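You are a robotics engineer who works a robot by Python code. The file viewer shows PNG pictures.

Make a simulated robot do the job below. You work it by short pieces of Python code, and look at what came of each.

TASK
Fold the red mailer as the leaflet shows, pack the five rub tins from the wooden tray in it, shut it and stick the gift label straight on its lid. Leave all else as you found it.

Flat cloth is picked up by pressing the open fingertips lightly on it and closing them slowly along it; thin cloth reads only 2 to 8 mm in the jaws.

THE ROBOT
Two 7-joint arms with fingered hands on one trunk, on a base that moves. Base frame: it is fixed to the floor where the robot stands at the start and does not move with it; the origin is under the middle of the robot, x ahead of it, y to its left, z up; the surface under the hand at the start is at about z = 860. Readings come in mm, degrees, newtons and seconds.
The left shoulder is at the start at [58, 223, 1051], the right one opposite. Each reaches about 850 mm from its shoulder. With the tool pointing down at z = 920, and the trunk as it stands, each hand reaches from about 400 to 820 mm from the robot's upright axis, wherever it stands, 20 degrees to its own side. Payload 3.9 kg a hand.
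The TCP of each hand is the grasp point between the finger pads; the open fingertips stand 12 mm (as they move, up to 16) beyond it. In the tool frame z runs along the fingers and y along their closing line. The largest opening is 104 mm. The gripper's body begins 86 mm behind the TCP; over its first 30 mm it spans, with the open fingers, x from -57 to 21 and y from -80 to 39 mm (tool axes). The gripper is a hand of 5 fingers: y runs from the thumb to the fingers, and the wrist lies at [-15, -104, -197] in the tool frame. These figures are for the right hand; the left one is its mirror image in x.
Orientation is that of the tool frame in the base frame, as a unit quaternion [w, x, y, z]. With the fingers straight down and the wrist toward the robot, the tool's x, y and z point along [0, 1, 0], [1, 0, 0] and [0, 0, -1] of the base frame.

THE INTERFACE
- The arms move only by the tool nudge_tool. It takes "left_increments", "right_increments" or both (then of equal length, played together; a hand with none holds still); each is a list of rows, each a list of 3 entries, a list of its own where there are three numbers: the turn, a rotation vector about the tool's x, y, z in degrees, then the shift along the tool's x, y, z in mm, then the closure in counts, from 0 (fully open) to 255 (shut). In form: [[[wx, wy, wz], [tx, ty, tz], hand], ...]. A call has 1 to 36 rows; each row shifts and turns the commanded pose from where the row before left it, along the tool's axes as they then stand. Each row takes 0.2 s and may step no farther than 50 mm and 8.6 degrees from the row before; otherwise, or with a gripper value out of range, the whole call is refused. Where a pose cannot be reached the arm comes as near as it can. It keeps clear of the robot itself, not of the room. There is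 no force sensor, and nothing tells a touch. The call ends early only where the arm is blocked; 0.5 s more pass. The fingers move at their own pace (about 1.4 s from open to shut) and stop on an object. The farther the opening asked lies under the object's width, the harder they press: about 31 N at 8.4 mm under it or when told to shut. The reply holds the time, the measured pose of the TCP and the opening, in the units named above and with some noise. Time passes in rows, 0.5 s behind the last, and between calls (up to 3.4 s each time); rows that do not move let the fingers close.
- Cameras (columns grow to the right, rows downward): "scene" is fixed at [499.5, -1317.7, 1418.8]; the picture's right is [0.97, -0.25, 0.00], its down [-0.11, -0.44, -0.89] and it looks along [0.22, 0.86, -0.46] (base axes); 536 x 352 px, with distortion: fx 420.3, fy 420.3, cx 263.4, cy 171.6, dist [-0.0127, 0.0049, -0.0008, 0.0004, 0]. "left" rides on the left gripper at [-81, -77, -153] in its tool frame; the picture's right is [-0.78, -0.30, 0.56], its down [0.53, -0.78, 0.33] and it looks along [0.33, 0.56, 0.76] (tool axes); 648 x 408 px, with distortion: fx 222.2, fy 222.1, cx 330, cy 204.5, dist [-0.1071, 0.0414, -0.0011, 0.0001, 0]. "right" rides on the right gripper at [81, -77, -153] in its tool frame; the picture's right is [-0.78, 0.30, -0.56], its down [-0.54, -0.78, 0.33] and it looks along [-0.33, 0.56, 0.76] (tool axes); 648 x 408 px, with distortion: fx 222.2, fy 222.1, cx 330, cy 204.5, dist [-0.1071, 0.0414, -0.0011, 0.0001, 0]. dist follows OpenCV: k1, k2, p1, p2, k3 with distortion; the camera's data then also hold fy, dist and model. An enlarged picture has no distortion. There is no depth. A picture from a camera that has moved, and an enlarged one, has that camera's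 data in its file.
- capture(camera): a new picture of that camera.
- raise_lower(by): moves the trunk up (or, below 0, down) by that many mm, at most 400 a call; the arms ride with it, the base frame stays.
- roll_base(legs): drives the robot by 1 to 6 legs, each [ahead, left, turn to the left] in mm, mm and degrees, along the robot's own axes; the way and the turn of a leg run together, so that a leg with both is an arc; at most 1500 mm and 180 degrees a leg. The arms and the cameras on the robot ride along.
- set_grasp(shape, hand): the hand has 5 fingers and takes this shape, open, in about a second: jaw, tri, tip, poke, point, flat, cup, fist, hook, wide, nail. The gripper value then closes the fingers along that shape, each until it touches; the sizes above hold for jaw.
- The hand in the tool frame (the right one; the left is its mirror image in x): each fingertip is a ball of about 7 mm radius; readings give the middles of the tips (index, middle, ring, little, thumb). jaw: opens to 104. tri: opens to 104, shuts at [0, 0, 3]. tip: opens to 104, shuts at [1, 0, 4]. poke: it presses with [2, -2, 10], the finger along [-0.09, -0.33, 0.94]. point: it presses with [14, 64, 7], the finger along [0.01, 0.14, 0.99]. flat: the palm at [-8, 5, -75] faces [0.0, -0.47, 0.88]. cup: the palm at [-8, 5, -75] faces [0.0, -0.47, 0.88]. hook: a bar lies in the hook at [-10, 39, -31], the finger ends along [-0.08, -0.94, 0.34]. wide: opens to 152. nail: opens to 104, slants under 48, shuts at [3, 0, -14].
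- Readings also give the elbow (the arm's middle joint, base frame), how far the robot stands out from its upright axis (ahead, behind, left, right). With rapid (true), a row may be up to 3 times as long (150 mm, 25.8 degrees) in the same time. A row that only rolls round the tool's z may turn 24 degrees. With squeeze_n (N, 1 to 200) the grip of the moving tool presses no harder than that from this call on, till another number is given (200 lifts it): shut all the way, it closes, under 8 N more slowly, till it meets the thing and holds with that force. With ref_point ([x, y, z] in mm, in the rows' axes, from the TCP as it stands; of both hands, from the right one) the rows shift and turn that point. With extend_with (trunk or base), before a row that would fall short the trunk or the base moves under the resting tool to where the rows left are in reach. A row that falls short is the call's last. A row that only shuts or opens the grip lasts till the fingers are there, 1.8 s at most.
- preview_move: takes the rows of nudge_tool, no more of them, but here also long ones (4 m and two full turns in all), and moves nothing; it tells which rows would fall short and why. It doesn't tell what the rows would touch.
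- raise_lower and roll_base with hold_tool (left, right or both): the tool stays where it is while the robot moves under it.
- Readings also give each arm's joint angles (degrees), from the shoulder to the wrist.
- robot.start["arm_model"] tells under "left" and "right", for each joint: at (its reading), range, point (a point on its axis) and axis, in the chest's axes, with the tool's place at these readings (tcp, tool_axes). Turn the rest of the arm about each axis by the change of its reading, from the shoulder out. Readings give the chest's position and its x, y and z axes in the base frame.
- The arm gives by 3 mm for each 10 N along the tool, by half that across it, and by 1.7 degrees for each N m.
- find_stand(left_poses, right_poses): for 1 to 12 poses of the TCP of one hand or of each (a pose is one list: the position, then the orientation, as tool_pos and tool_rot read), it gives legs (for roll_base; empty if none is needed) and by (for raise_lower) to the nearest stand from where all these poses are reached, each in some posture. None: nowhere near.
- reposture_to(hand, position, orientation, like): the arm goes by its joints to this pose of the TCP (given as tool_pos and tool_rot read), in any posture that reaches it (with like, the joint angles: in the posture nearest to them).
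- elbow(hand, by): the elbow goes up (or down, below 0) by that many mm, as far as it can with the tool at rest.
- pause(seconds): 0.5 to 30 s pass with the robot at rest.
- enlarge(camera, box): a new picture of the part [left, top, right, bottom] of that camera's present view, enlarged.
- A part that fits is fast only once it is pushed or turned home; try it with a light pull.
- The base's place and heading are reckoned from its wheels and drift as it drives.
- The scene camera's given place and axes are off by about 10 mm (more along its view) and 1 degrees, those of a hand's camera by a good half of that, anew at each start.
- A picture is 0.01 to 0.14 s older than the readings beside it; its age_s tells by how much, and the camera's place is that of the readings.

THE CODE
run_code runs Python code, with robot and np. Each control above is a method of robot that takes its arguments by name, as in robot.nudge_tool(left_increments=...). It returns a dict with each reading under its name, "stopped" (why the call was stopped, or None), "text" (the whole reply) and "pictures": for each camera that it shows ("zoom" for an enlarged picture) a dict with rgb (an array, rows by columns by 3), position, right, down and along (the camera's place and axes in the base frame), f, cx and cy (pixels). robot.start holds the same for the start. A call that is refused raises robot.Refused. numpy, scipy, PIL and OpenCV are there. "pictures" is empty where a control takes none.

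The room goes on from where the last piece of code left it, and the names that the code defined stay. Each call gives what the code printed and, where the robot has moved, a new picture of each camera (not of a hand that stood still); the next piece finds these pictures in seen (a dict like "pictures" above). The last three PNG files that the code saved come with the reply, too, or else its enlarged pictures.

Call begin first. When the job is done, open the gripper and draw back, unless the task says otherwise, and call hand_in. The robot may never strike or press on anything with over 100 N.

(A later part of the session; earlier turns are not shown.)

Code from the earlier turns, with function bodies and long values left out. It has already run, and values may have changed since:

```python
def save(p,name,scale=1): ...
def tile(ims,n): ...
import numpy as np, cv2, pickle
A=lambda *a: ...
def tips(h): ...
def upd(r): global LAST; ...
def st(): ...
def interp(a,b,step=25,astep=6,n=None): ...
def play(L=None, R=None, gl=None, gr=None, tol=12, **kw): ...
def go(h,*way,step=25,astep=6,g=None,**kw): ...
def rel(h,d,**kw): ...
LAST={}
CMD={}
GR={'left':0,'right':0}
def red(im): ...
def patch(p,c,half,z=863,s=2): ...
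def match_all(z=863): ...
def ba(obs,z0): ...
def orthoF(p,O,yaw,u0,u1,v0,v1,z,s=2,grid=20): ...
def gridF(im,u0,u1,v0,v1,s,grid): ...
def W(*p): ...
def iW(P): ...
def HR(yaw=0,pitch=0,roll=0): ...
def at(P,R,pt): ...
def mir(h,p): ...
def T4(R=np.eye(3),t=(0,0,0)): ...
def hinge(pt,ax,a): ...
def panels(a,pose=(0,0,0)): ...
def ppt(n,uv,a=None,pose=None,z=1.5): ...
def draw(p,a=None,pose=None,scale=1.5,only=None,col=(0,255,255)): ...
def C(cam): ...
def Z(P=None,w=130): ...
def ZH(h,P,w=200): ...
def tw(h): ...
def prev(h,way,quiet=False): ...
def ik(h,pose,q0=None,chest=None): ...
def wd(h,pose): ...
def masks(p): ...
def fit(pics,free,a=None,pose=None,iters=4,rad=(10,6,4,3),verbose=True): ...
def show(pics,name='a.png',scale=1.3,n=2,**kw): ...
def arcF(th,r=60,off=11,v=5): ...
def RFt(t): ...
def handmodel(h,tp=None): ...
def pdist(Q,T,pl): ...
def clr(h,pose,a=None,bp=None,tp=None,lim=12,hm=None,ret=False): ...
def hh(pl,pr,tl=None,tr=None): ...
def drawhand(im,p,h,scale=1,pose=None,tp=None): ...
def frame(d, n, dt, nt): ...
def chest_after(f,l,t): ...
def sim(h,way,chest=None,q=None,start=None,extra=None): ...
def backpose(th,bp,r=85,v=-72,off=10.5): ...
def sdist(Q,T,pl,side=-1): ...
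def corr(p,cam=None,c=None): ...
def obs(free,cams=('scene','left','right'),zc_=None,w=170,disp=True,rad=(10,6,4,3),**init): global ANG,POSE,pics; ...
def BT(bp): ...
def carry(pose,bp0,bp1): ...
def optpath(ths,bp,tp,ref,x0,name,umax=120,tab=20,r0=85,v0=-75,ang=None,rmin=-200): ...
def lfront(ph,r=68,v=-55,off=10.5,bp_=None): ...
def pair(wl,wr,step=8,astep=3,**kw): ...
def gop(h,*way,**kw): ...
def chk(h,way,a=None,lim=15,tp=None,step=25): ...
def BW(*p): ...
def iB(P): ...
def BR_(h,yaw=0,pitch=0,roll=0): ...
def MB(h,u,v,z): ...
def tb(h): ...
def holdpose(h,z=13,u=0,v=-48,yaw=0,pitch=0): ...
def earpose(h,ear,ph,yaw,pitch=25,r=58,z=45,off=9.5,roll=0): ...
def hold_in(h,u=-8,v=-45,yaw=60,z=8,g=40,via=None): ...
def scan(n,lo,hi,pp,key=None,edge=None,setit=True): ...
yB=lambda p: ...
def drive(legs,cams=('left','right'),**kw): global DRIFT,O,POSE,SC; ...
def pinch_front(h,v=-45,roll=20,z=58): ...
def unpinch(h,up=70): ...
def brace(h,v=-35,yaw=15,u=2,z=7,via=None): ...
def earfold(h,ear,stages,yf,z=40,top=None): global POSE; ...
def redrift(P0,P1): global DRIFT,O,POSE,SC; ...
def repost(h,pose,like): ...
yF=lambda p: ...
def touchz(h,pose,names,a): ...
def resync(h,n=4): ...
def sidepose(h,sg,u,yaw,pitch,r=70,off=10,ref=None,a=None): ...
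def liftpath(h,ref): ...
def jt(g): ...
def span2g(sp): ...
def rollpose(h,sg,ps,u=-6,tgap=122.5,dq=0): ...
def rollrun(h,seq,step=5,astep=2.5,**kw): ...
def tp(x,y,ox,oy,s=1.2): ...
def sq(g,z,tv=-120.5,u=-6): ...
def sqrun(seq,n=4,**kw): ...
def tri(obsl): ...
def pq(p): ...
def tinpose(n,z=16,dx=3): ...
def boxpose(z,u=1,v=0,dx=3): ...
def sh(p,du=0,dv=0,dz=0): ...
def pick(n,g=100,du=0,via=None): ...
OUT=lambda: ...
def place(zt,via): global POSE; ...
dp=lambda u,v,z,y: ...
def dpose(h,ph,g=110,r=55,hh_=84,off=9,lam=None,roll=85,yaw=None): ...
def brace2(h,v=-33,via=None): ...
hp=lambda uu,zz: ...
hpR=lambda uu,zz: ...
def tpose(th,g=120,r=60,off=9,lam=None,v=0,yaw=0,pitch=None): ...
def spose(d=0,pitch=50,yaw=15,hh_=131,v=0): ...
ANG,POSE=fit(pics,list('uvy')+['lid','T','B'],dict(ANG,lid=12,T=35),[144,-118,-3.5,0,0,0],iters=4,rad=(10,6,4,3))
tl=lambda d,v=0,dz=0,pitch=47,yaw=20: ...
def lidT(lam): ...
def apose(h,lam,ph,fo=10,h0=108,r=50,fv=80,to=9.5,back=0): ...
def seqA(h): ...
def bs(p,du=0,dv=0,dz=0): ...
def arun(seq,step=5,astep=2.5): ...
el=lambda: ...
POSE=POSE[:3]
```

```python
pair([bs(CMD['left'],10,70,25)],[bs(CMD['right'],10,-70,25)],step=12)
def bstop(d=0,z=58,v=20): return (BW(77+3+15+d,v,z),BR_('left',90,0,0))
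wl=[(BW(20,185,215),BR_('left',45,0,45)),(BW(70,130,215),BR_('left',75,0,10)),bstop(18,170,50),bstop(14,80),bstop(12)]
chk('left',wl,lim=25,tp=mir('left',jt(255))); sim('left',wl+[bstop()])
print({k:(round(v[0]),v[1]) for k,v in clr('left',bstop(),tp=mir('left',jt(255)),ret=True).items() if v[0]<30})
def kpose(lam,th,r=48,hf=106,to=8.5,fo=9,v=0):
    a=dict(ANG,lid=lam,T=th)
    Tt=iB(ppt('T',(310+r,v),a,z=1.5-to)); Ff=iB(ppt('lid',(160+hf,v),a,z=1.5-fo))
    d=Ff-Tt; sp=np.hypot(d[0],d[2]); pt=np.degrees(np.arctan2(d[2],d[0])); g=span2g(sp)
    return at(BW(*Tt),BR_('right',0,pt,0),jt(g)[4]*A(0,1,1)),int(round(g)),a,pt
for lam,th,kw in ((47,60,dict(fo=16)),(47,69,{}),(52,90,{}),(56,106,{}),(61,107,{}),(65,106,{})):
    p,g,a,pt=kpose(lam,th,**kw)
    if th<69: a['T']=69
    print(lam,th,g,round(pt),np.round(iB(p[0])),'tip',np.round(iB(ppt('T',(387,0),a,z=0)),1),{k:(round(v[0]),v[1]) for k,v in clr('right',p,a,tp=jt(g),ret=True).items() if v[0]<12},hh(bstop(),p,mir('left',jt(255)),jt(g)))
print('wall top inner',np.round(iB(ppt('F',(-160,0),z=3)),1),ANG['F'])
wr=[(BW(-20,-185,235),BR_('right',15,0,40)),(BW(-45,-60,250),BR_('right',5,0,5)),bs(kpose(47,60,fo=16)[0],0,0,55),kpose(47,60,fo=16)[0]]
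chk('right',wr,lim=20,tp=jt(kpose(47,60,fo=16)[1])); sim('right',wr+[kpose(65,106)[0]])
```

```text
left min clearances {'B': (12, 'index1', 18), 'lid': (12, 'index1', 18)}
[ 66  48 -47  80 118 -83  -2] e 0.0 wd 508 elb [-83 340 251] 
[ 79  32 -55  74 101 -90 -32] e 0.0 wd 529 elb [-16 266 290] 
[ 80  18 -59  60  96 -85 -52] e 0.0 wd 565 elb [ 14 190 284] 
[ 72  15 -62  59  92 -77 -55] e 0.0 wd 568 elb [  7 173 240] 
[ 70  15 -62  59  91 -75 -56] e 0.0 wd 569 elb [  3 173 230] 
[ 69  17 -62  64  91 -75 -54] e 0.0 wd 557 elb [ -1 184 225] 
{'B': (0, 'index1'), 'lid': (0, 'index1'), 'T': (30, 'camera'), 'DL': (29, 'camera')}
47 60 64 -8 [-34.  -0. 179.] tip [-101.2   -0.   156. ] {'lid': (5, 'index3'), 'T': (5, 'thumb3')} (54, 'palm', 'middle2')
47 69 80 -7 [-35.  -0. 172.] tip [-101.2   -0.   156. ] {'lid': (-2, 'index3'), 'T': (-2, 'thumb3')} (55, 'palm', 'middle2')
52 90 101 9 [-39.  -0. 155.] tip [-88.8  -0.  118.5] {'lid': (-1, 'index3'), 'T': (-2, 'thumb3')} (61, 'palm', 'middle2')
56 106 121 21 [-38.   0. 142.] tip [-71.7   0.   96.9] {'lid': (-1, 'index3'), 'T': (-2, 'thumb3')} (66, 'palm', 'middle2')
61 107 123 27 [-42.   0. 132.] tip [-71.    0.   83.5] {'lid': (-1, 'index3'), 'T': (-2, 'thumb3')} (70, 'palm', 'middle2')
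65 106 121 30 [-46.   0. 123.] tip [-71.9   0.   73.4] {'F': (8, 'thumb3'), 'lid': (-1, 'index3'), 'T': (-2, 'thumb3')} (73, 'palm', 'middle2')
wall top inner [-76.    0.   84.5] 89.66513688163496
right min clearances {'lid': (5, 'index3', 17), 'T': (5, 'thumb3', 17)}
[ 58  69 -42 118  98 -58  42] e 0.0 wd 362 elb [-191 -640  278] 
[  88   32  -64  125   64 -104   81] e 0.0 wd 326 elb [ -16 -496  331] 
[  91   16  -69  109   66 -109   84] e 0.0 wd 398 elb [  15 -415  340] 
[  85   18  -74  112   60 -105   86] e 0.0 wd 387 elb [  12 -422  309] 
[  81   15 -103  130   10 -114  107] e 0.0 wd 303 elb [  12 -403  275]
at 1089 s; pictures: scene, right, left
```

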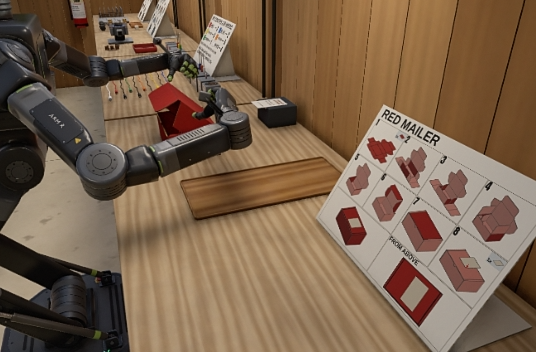

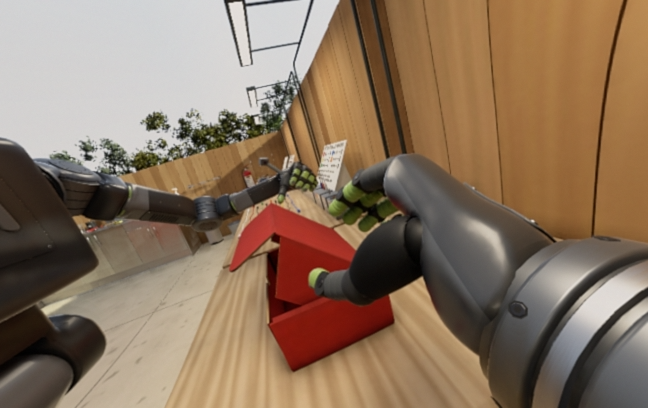

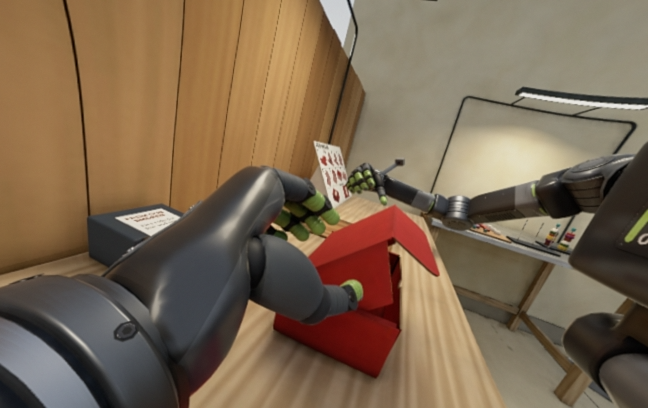

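```python
def kpose(lam,th,r=48,hf=92,to=8.5,fo=9,v=0,yaw=12):
    a=dict(ANG,lid=lam,T=th)
    Tt=iB(ppt('T',(310+r,v),a,z=1.5-to)); Ff=iB(ppt('lid',(160+hf,v),a,z=1.5-fo))
    d=Ff-Tt; hz=d[0]/np.cos(np.radians(yaw)); sp=np.hypot(hz,d[2]); pt=np.degrees(np.arctan2(d[2],hz)); g=span2g(sp)
    return at(BW(*Tt),BR_('right',yaw,pt,0),jt(g)[4]*A(0,1,1)),int(round(g)),a,pt
k0=kpose(47,58,fo=17)
wr=[(BW(-20,-185,235),BR_('right',15,0,40)),(BW(-45,-60,250),BR_('right',12,-5,5)),bs(k0[0],0,0,50)]
chk('right',wr+[k0[0]],lim=20,tp=jt(k0[1])); sim('right',wr+[k0[0],kpose(56,106)[0],kpose(65,106)[0]]); print(k0[1],k0[3])
gop('left',*wl[:2],g=255,step=25); gop('left',*wl[2:],step=18)
gop('right',*wr,g=k0[1],step=25); st()
obs(list('uvy')+['lid','T'],disp=True); POSE=POSE[:3]
```

```text
right min clearances {'lid': (5, 'index3', 17), 'T': (6, 'thumb3', 17)}
[ 58  69 -42 118  98 -58  42] e 0.0 wd 362 elb [-191 -640  278] 
[  89   33  -63  121   71 -100   72] e 0.0 wd 345 elb [ -19 -501  333] 
[  90   17  -70  104   70 -103   71] e 0.0 wd 418 elb [  15 -416  338] 
[ 85  18 -74 107  65 -99  72] e 0.0 wd 409 elb [  12 -422  310] 
[ 80  23 -85 126  31 -95  86] e 0.0 wd 322 elb [  -1 -449  276] 
[ 76  23 -92 130  16 -97  91] e 0.0 wd 301 elb [  -6 -450  256] 
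26 -12.813543076546184
left pos [689.8  16.6 916.2] err [-1.38  0.73  0.2 ] aerr 0.3 w 0.0 jaw q [70, 16, -62, 61, 91, -75, -55]
right pos [ 556.6   -4.6 1085.8] err [-0.88  0.45  3.3 ] aerr 0.2 w 94.3 jaw q [92, 17, -71, 105, 71, -102, 71]
fit {'u': '130.1(0.2)', 'v': '-115.8(0.1)', 'y': '-1.1(0.1)', 'lid': '47.4(0.1)', 'T': '66.1(0.3)'} n 432 med 0.84
at 1101 s; pictures: scene, right, left, a.png
```

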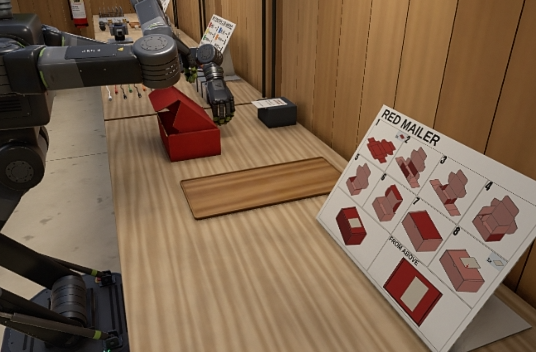

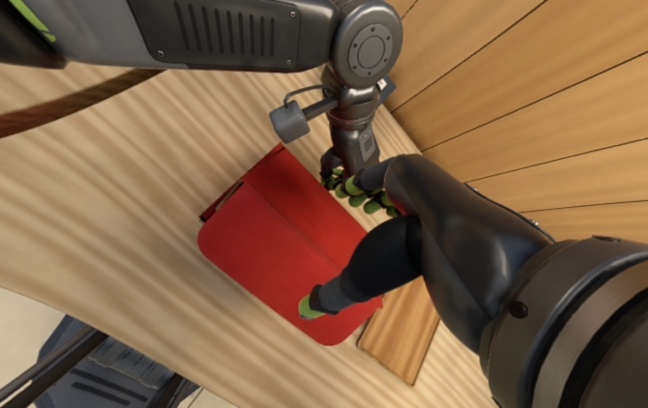

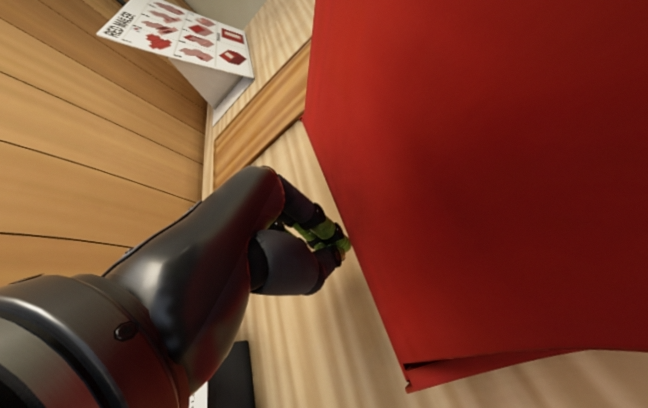

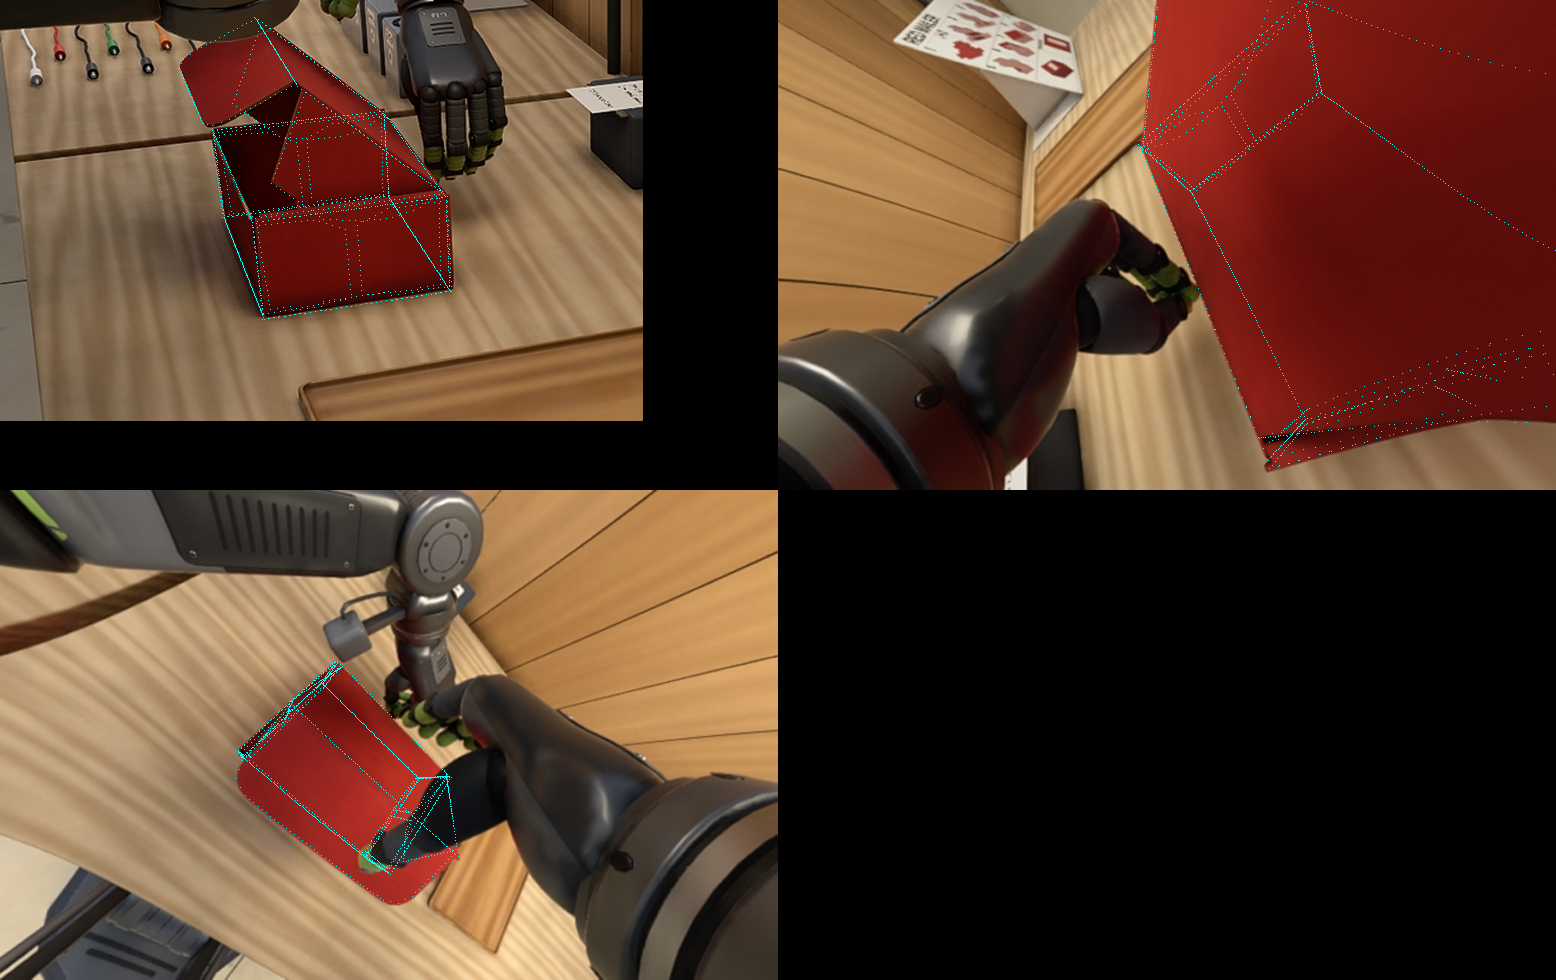

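```python
POSE=(130.0,-116.3,-1.2)
go('left',bstop(0.5),step=3)
def krun(seq,step=5,astep=2.5,**kw):
    P=[];G=[];cur=CMD['right'];g0=GR['right']
    for s in seq:
        k=dict(kw); 
        if len(s)>2: k.update(s[2])
        pose,g,a,pt=kpose(s[0],s[1],**k); n=max(len(interp(cur,pose,step,astep)),int(np.ceil(abs(g-g0)/7)))
        P+=interp(cur,pose,n=n); G+=[int(round(g0+(g-g0)*(j+1)/n)) for j in range(n)]; cur=pose; g0=g
    return play(R=P,gr=G)
krun([(47,57,dict(fo=17))],step=12)
krun([(47.5,68),(50,80),(52,94),(54,106)]); tb('right'); tb('left')
obs(list('uvy')+['lid','T'],disp=True,lid=54,T=103,w=130,zc_=BW(-30,0,80)); POSE=POSE[:3]
```

```text
right tips B [[7.0, 22.0, 146.0], [10.0, 5.0, 147.0], [11.0, -11.0, 151.0], [12.0, -25.0, 163.0], [-70.0, 1.0, 134.0]] err [-1.6  0.2  1.8] aerr 0.1
left tips B [[87.0, 15.0, 52.0], [103.0, 18.0, 54.0], [120.0, 16.0, 58.0], [136.0, 13.0, 69.0], [94.0, 20.0, 57.0]] err [-2.  -0.6 -0.5] aerr 0.2
fit {'u': '131.9(0.2)', 'v': '-115.2(0.2)', 'y': '-1.2(0.1)', 'lid': '55.5(0.1)', 'T': '98.9(1.2)'} n 350 med 0.94
at 1107 s; pictures: scene, right, left, a.png
```

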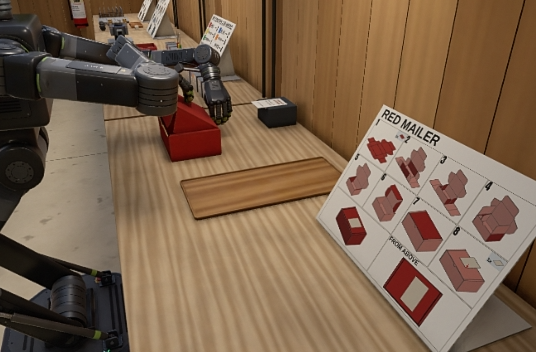

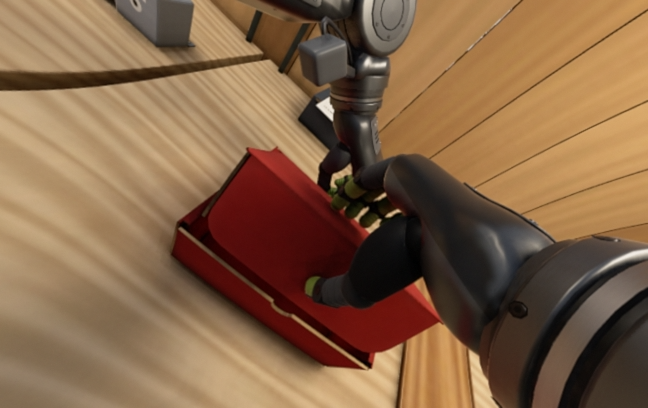

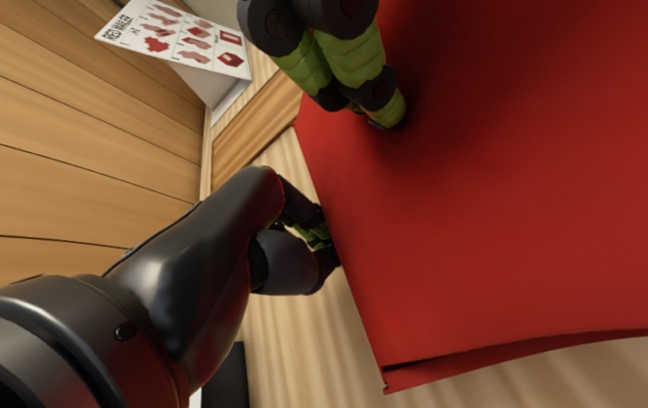

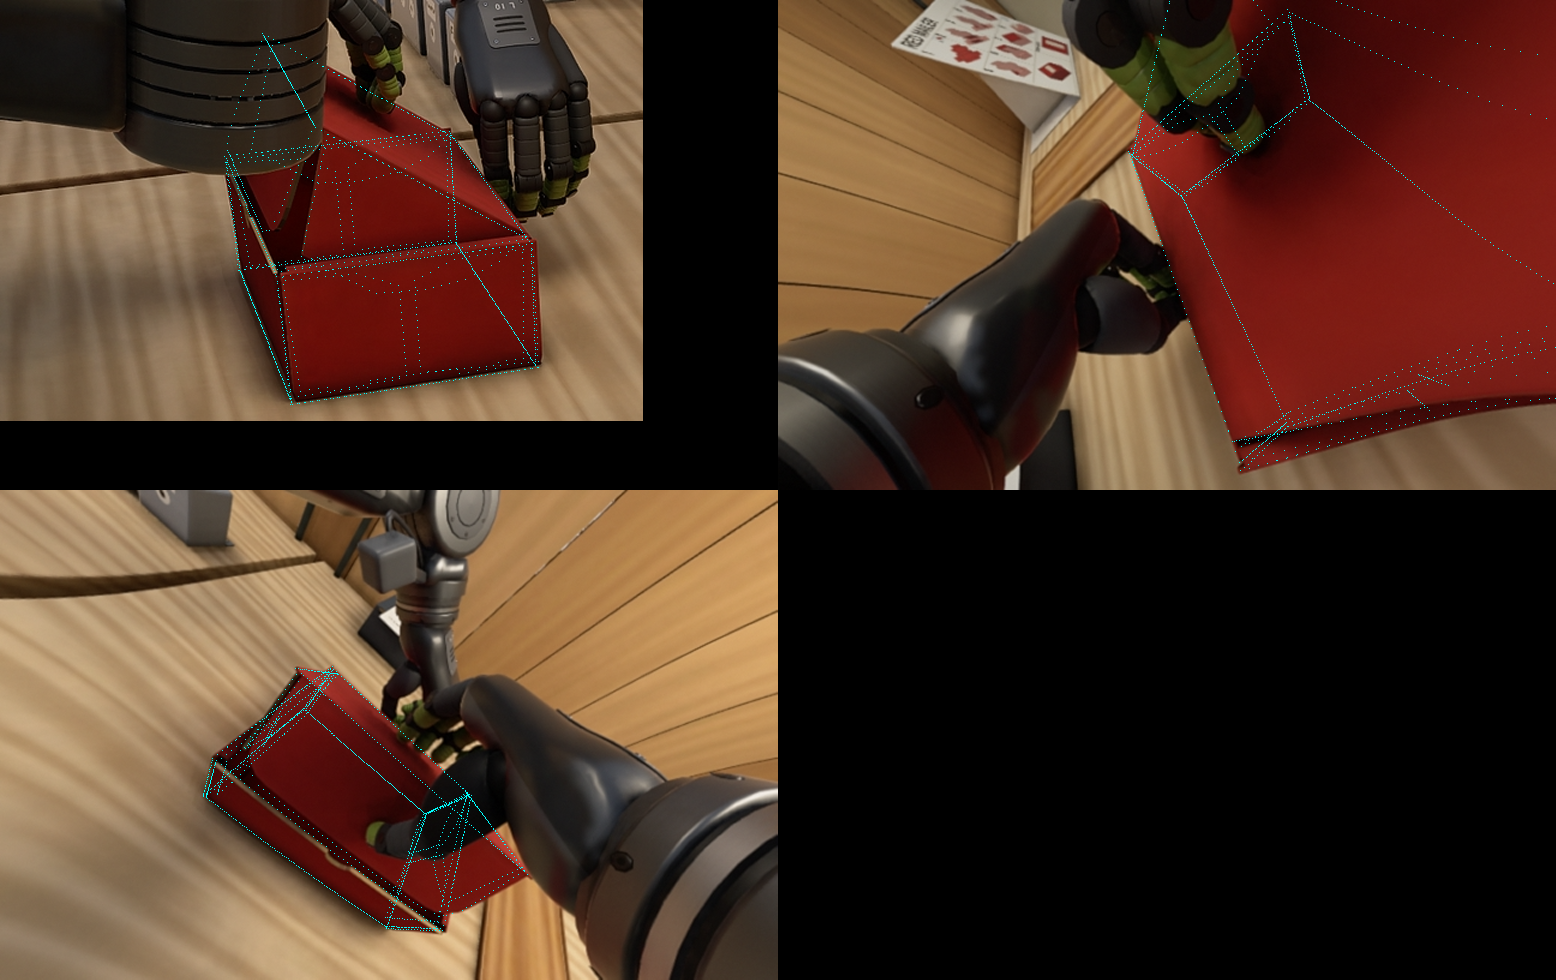

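```python
POSE=(132.0,-115.6,-1.2)
krun([(57,110)],step=3); tb('right')
z1=Z(BW(-72,-50,90),55); z2=ZH('right',BW(-74,50,88),110)
a=dict(ANG,lid=57.5,T=106)
ims=[draw(z1,a,scale=1.3,only=['T','F']),draw(z2,a,scale=1.3,only=['T','F'])]
save(tile(ims+[cv2.resize(z['rgb'],None,fx=1.3,fy=1.3) for z in (z1,z2)],2),'a.png',1)
```

```text
right tips B [[3.0, 20.0, 144.0], [7.0, 4.0, 144.0], [10.0, -12.0, 148.0], [11.0, -26.0, 159.0], [-71.0, -0.0, 123.0]] err [-0.8 -0.2  1.9] aerr 0.2
at 1108 s; pictures: scene, right, a.png
```

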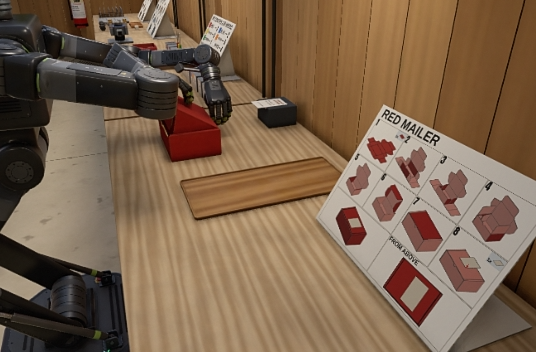

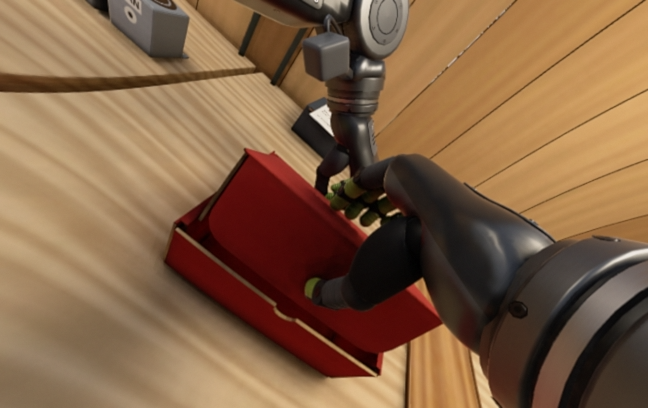

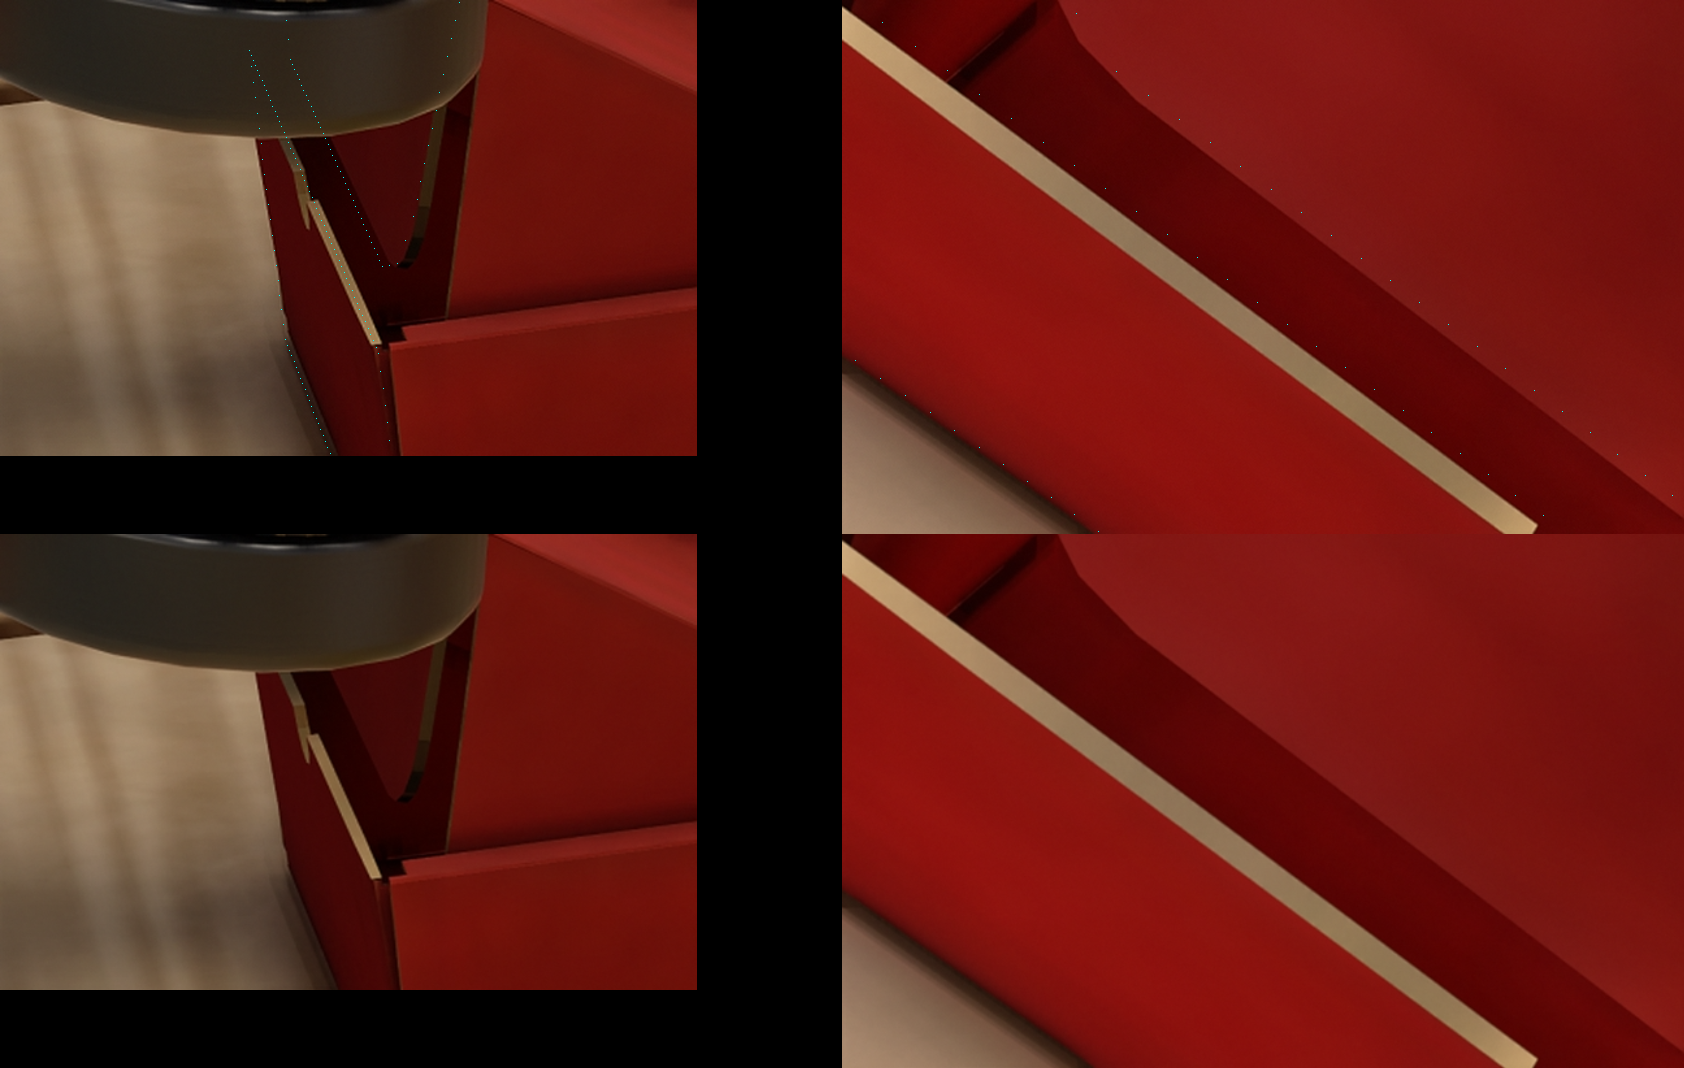

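```python
krun([(62,110),(66,108)],step=3); tb('right'); tb('left')
z1=Z(BW(-60,-50,90),70); z2=C('right')
a=dict(ANG,lid=66,T=104)
save(tile([draw(z1,a,scale=1.3,only=['T','F','lid']),draw(z2,a,scale=1.3,only=['T','F'])],2),'a.png',1)
```

```text
right tips B [[-4.0, 21.0, 131.0], [-2.0, 3.0, 131.0], [1.0, -13.0, 135.0], [2.0, -27.0, 147.0], [-76.0, -1.0, 101.0]] err [-1.1 -0.7  1.6] aerr 0.2
left tips B [[86.0, 15.0, 52.0], [101.0, 17.0, 54.0], [119.0, 16.0, 58.0], [135.0, 13.0, 69.0], [92.0, 19.0, 57.0]] err [-1.9 -0.5 -0.6] aerr 0.2
at 1110 s; pictures: scene, right, a.png
```

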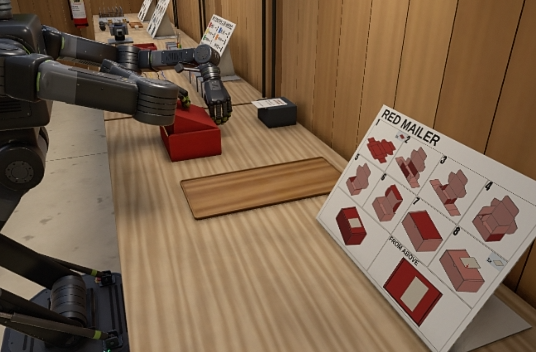

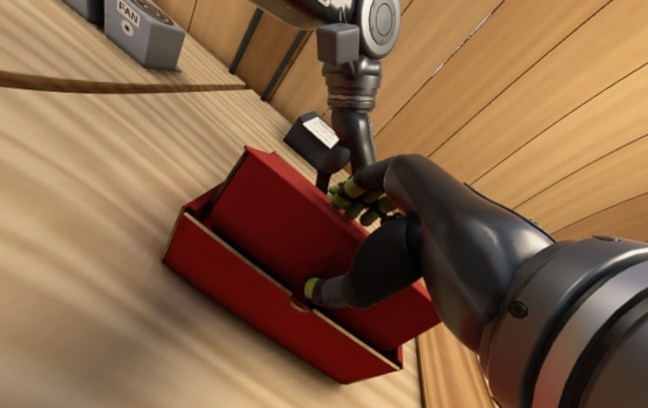

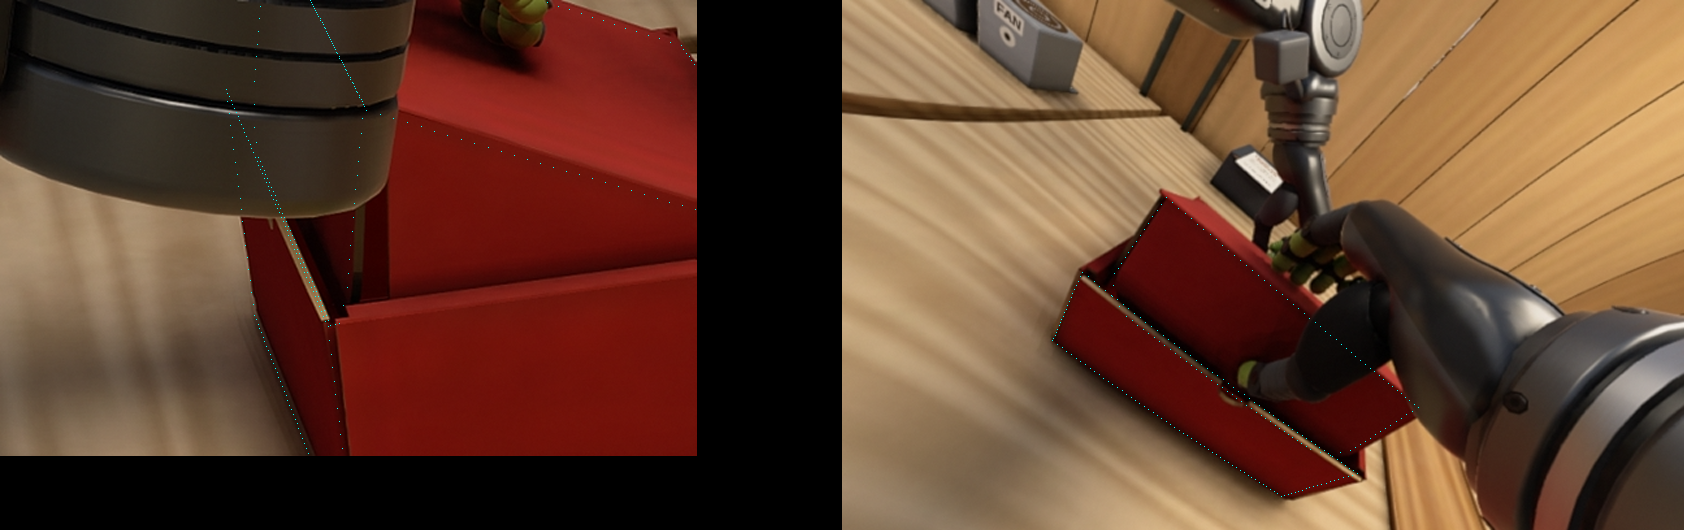

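```python
def fpose(lam,g,pitch,hf=94,fo=9,v=14,yaw=12):
    a=dict(ANG,lid=lam); j=jt(g); ref=(j[0]+j[1])/2
    return at(ppt('lid',(160+hf,v),a,z=1.5-fo),BR_('right',yaw,pitch,0),ref),g
def frun(seq,step=4,astep=2.5):
    P=[];G=[];cur=CMD['right'];g0=GR['right']
    for s in seq:
        pose,g=fpose(*s); n=max(len(interp(cur,pose,step,astep)),int(np.ceil(abs(g-g0)/7)))
        P+=interp(cur,pose,n=n); G+=[int(round(g0+(g-g0)*(j+1)/n)) for j in range(n)]; cur=pose; g0=g
    return play(R=P,gr=G)
print(GR,np.round(iB(tips('right'))))
frun([(67,55,15,92)]); tb('right')
frun([(73,55,10,95),(80,55,6,98)]); tb('right')
ANG.update(T=92)
obs(list('uvy')+['lid'],disp=True,lid=79,w=140,zc_=BW(0,0,60)); POSE=POSE[:3]
```

```text
{'left': 255, 'right': 99} [[ -4.  21. 131.]
 [ -2.   3. 131.]
 [  1. -13. 135.]
 [  2. -27. 147.]
 [-76.  -1. 101.]]
right tips B [[-3.0, 23.0, 132.0], [-1.0, 5.0, 132.0], [1.0, -12.0, 136.0], [-0.0, -26.0, 150.0], [-95.0, -4.0, 108.0]] err [ 0.  -0.6  2.3] aerr 0.1
right tips B [[-21.0, 23.0, 114.0], [-15.0, 6.0, 114.0], [-13.0, -10.0, 118.0], [-10.0, -25.0, 133.0], [-112.0, -3.0, 105.0]] err [-0.8  0.7  2.5] aerr 0.4
fit {'u': '131.1(0.2)', 'v': '-114.8(0.1)', 'y': '-1.1(0.1)', 'lid': '77.5(0.2)'} n 340 med 1.08
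at 1113 s; pictures: scene, right, a.png
```

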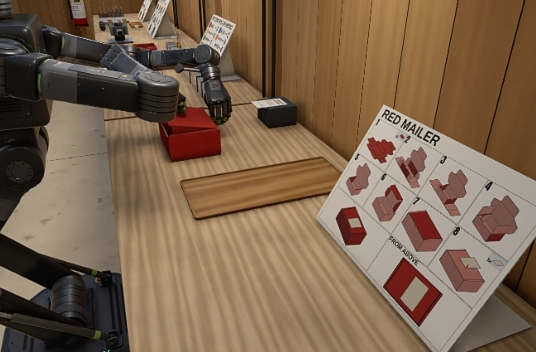

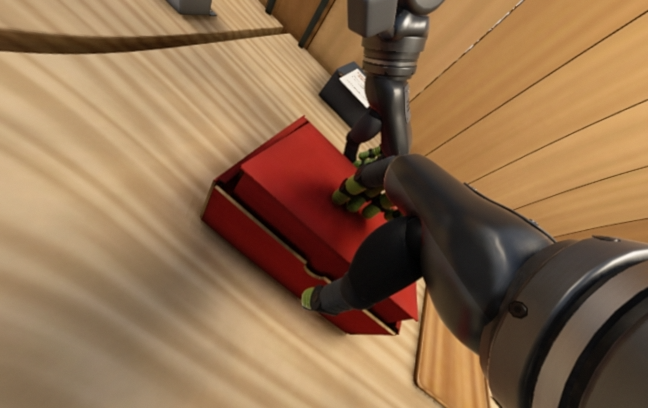

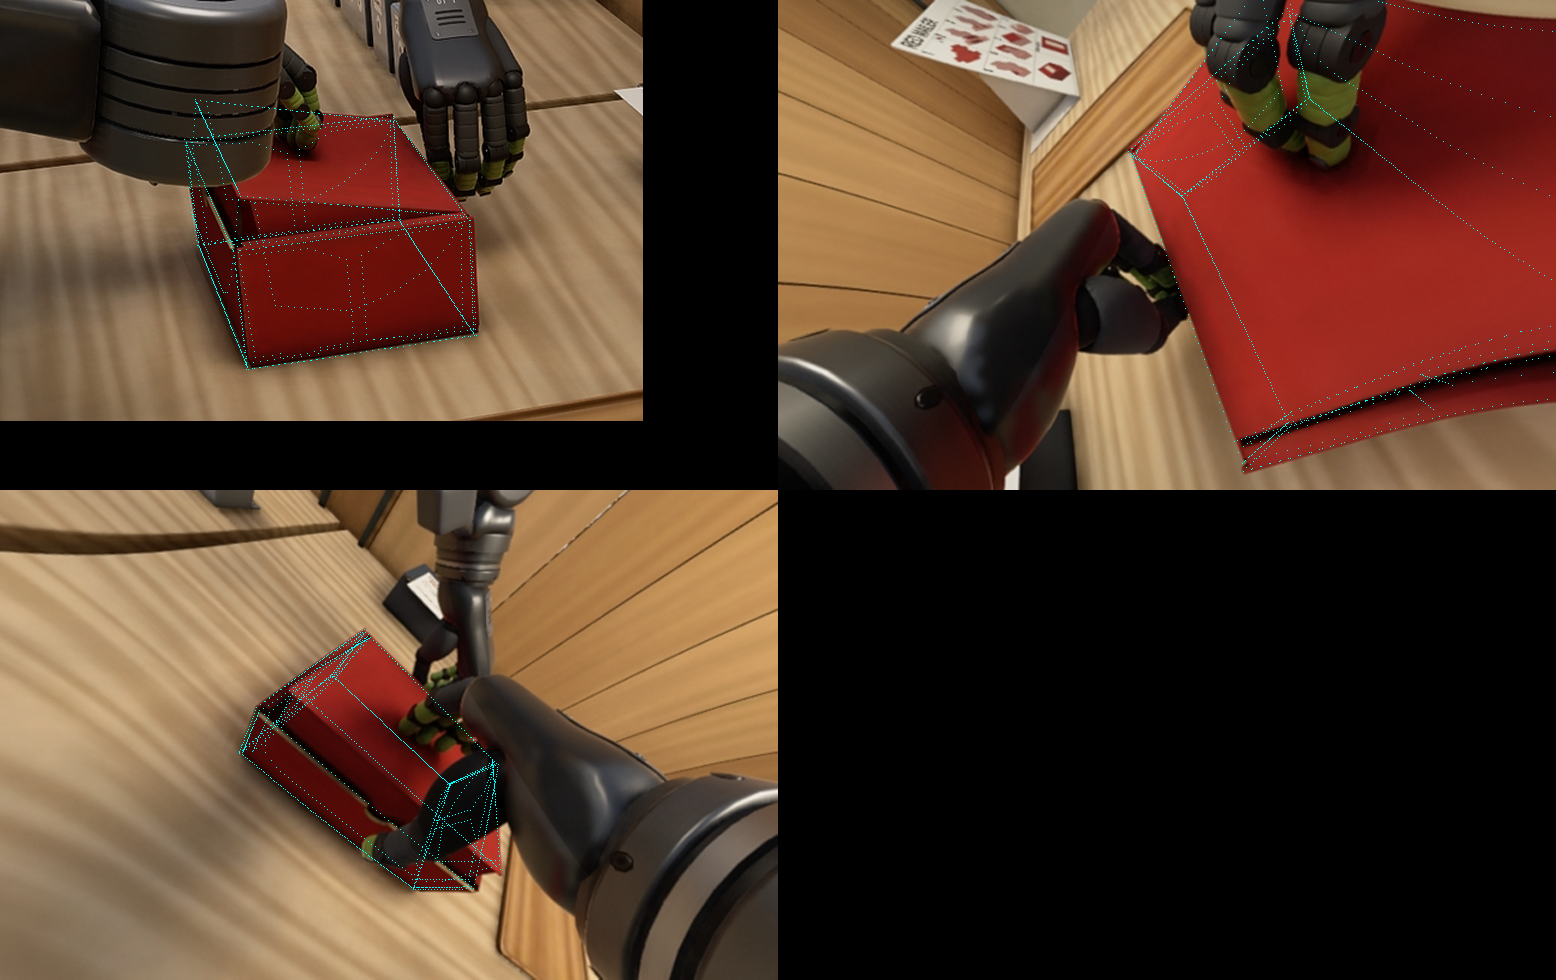

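```python
frun([(87,55,3,102)]); tb('right')
frun([(92,55,1,104)],step=3); tb('right')
obs(list('uvy')+['lid'],disp=True,lid=89,w=140,zc_=BW(0,0,60)); POSE=POSE[:3]
```

```text
right tips B [[-26.0, 24.0, 102.0], [-23.0, 7.0, 102.0], [-19.0, -9.0, 106.0], [-16.0, -24.0, 121.0], [-119.0, -2.0, 98.0]] err [-0.7  1.7  1.8] aerr 0.6
right tips B [[-28.0, 22.0, 93.0], [-25.0, 6.0, 93.0], [-21.0, -11.0, 97.0], [-17.0, -25.0, 112.0], [-122.0, -4.0, 93.0]] err [-0.1 -0.1  2. ] aerr 0.4
fit {'u': '131.5(0.2)', 'v': '-116.8(0.1)', 'y': '-1.1(0.1)', 'lid': '183.0(0.4)'} n 267 med 0.89
at 1115 s; pictures: scene, right, a.png
```

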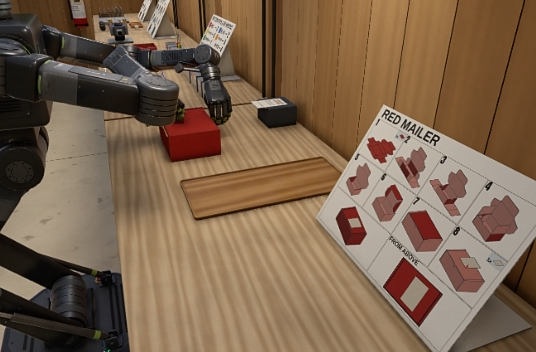

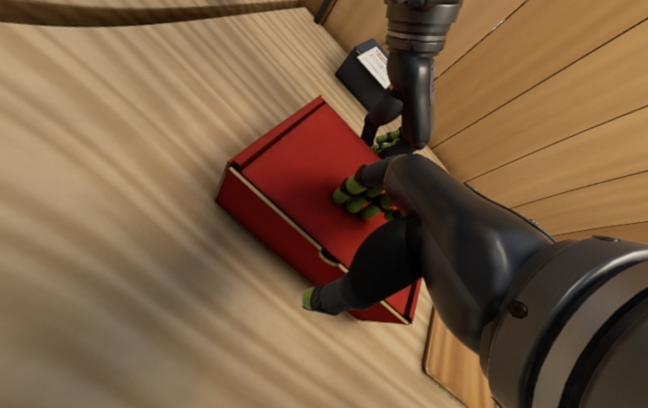

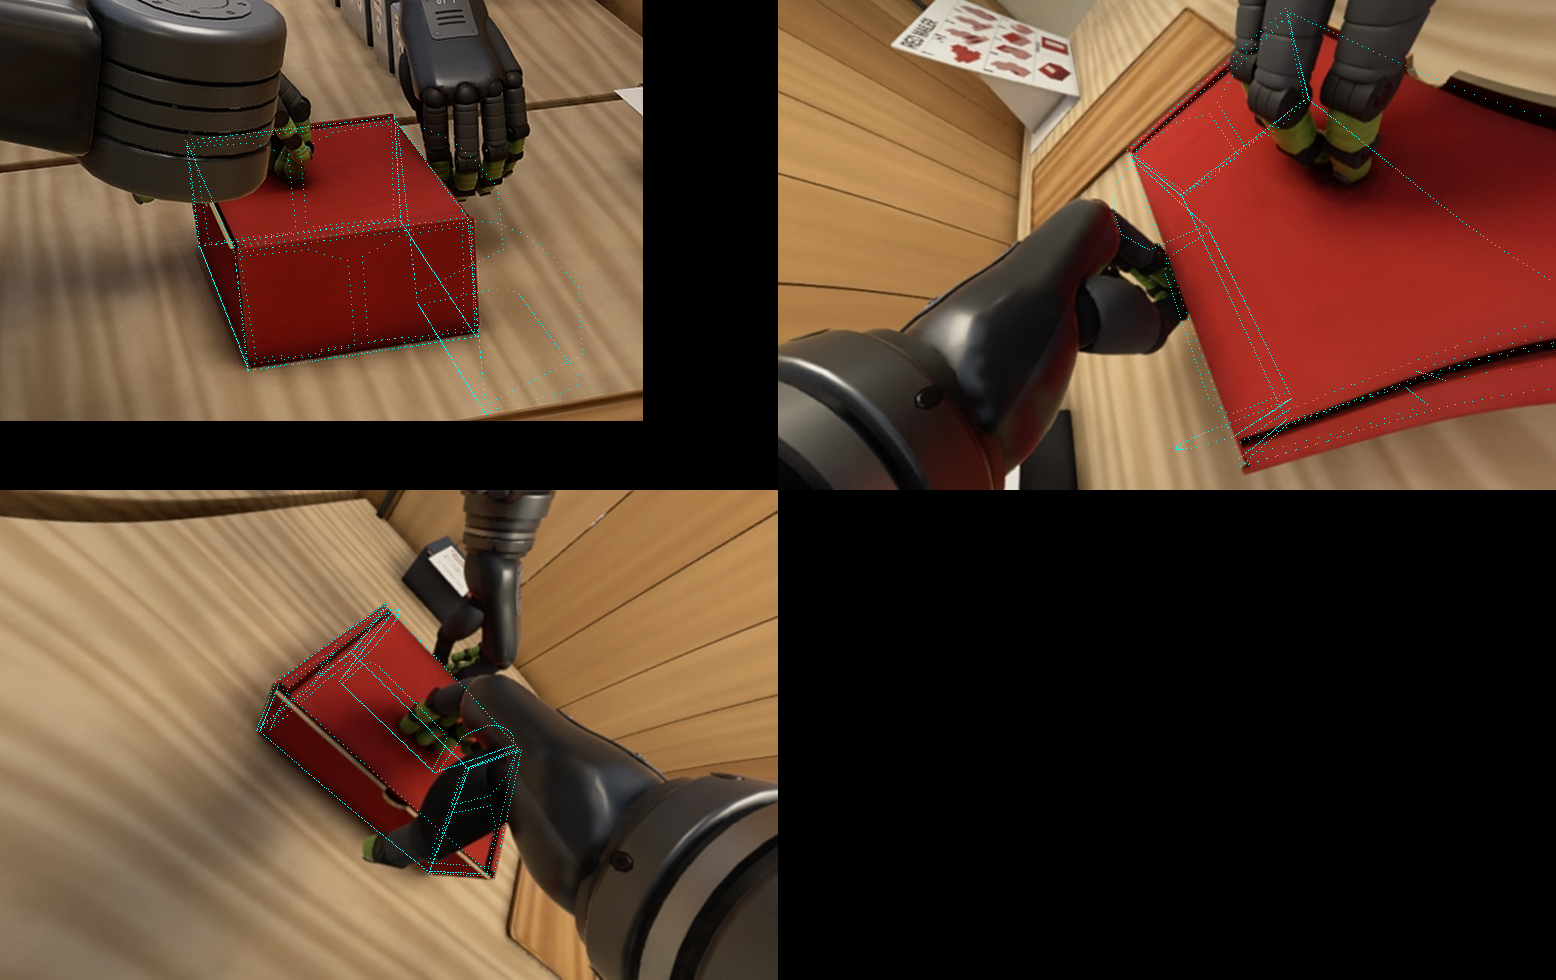

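```python
ANG.update(lid=90.5,T=88,DL=90,DR=90)
frun([(94.5,55,0,104)],step=2); tb('right')
go('left',bstop(14,62),step=6)
upd(robot.pause(seconds=25)); tb('right')
z0=Z(BW(-20,-60,70),90)
rel('right',(0,0,18),step=4); upd(robot.pause(seconds=2))
z1=Z(BW(-20,-60,70),90)
save(tile([z0['rgb'],z1['rgb'],C('right')['rgb'],C('left')['rgb']],2),'a.png',1.25)
```

```text
right tips B [[-29.0, 23.0, 90.0], [-25.0, 7.0, 90.0], [-22.0, -10.0, 94.0], [-18.0, -24.0, 110.0], [-122.0, -3.0, 91.0]] err [-0.4  0.7  3.3] aerr 0.9
right tips B [[-29.0, 24.0, 93.0], [-25.0, 8.0, 93.0], [-22.0, -9.0, 98.0], [-18.0, -23.0, 113.0], [-122.0, -3.0, 94.0]] err [-0.5  1.5  6.6] aerr 1.0
at 1146 s; pictures: scene, right, left, a.png
```

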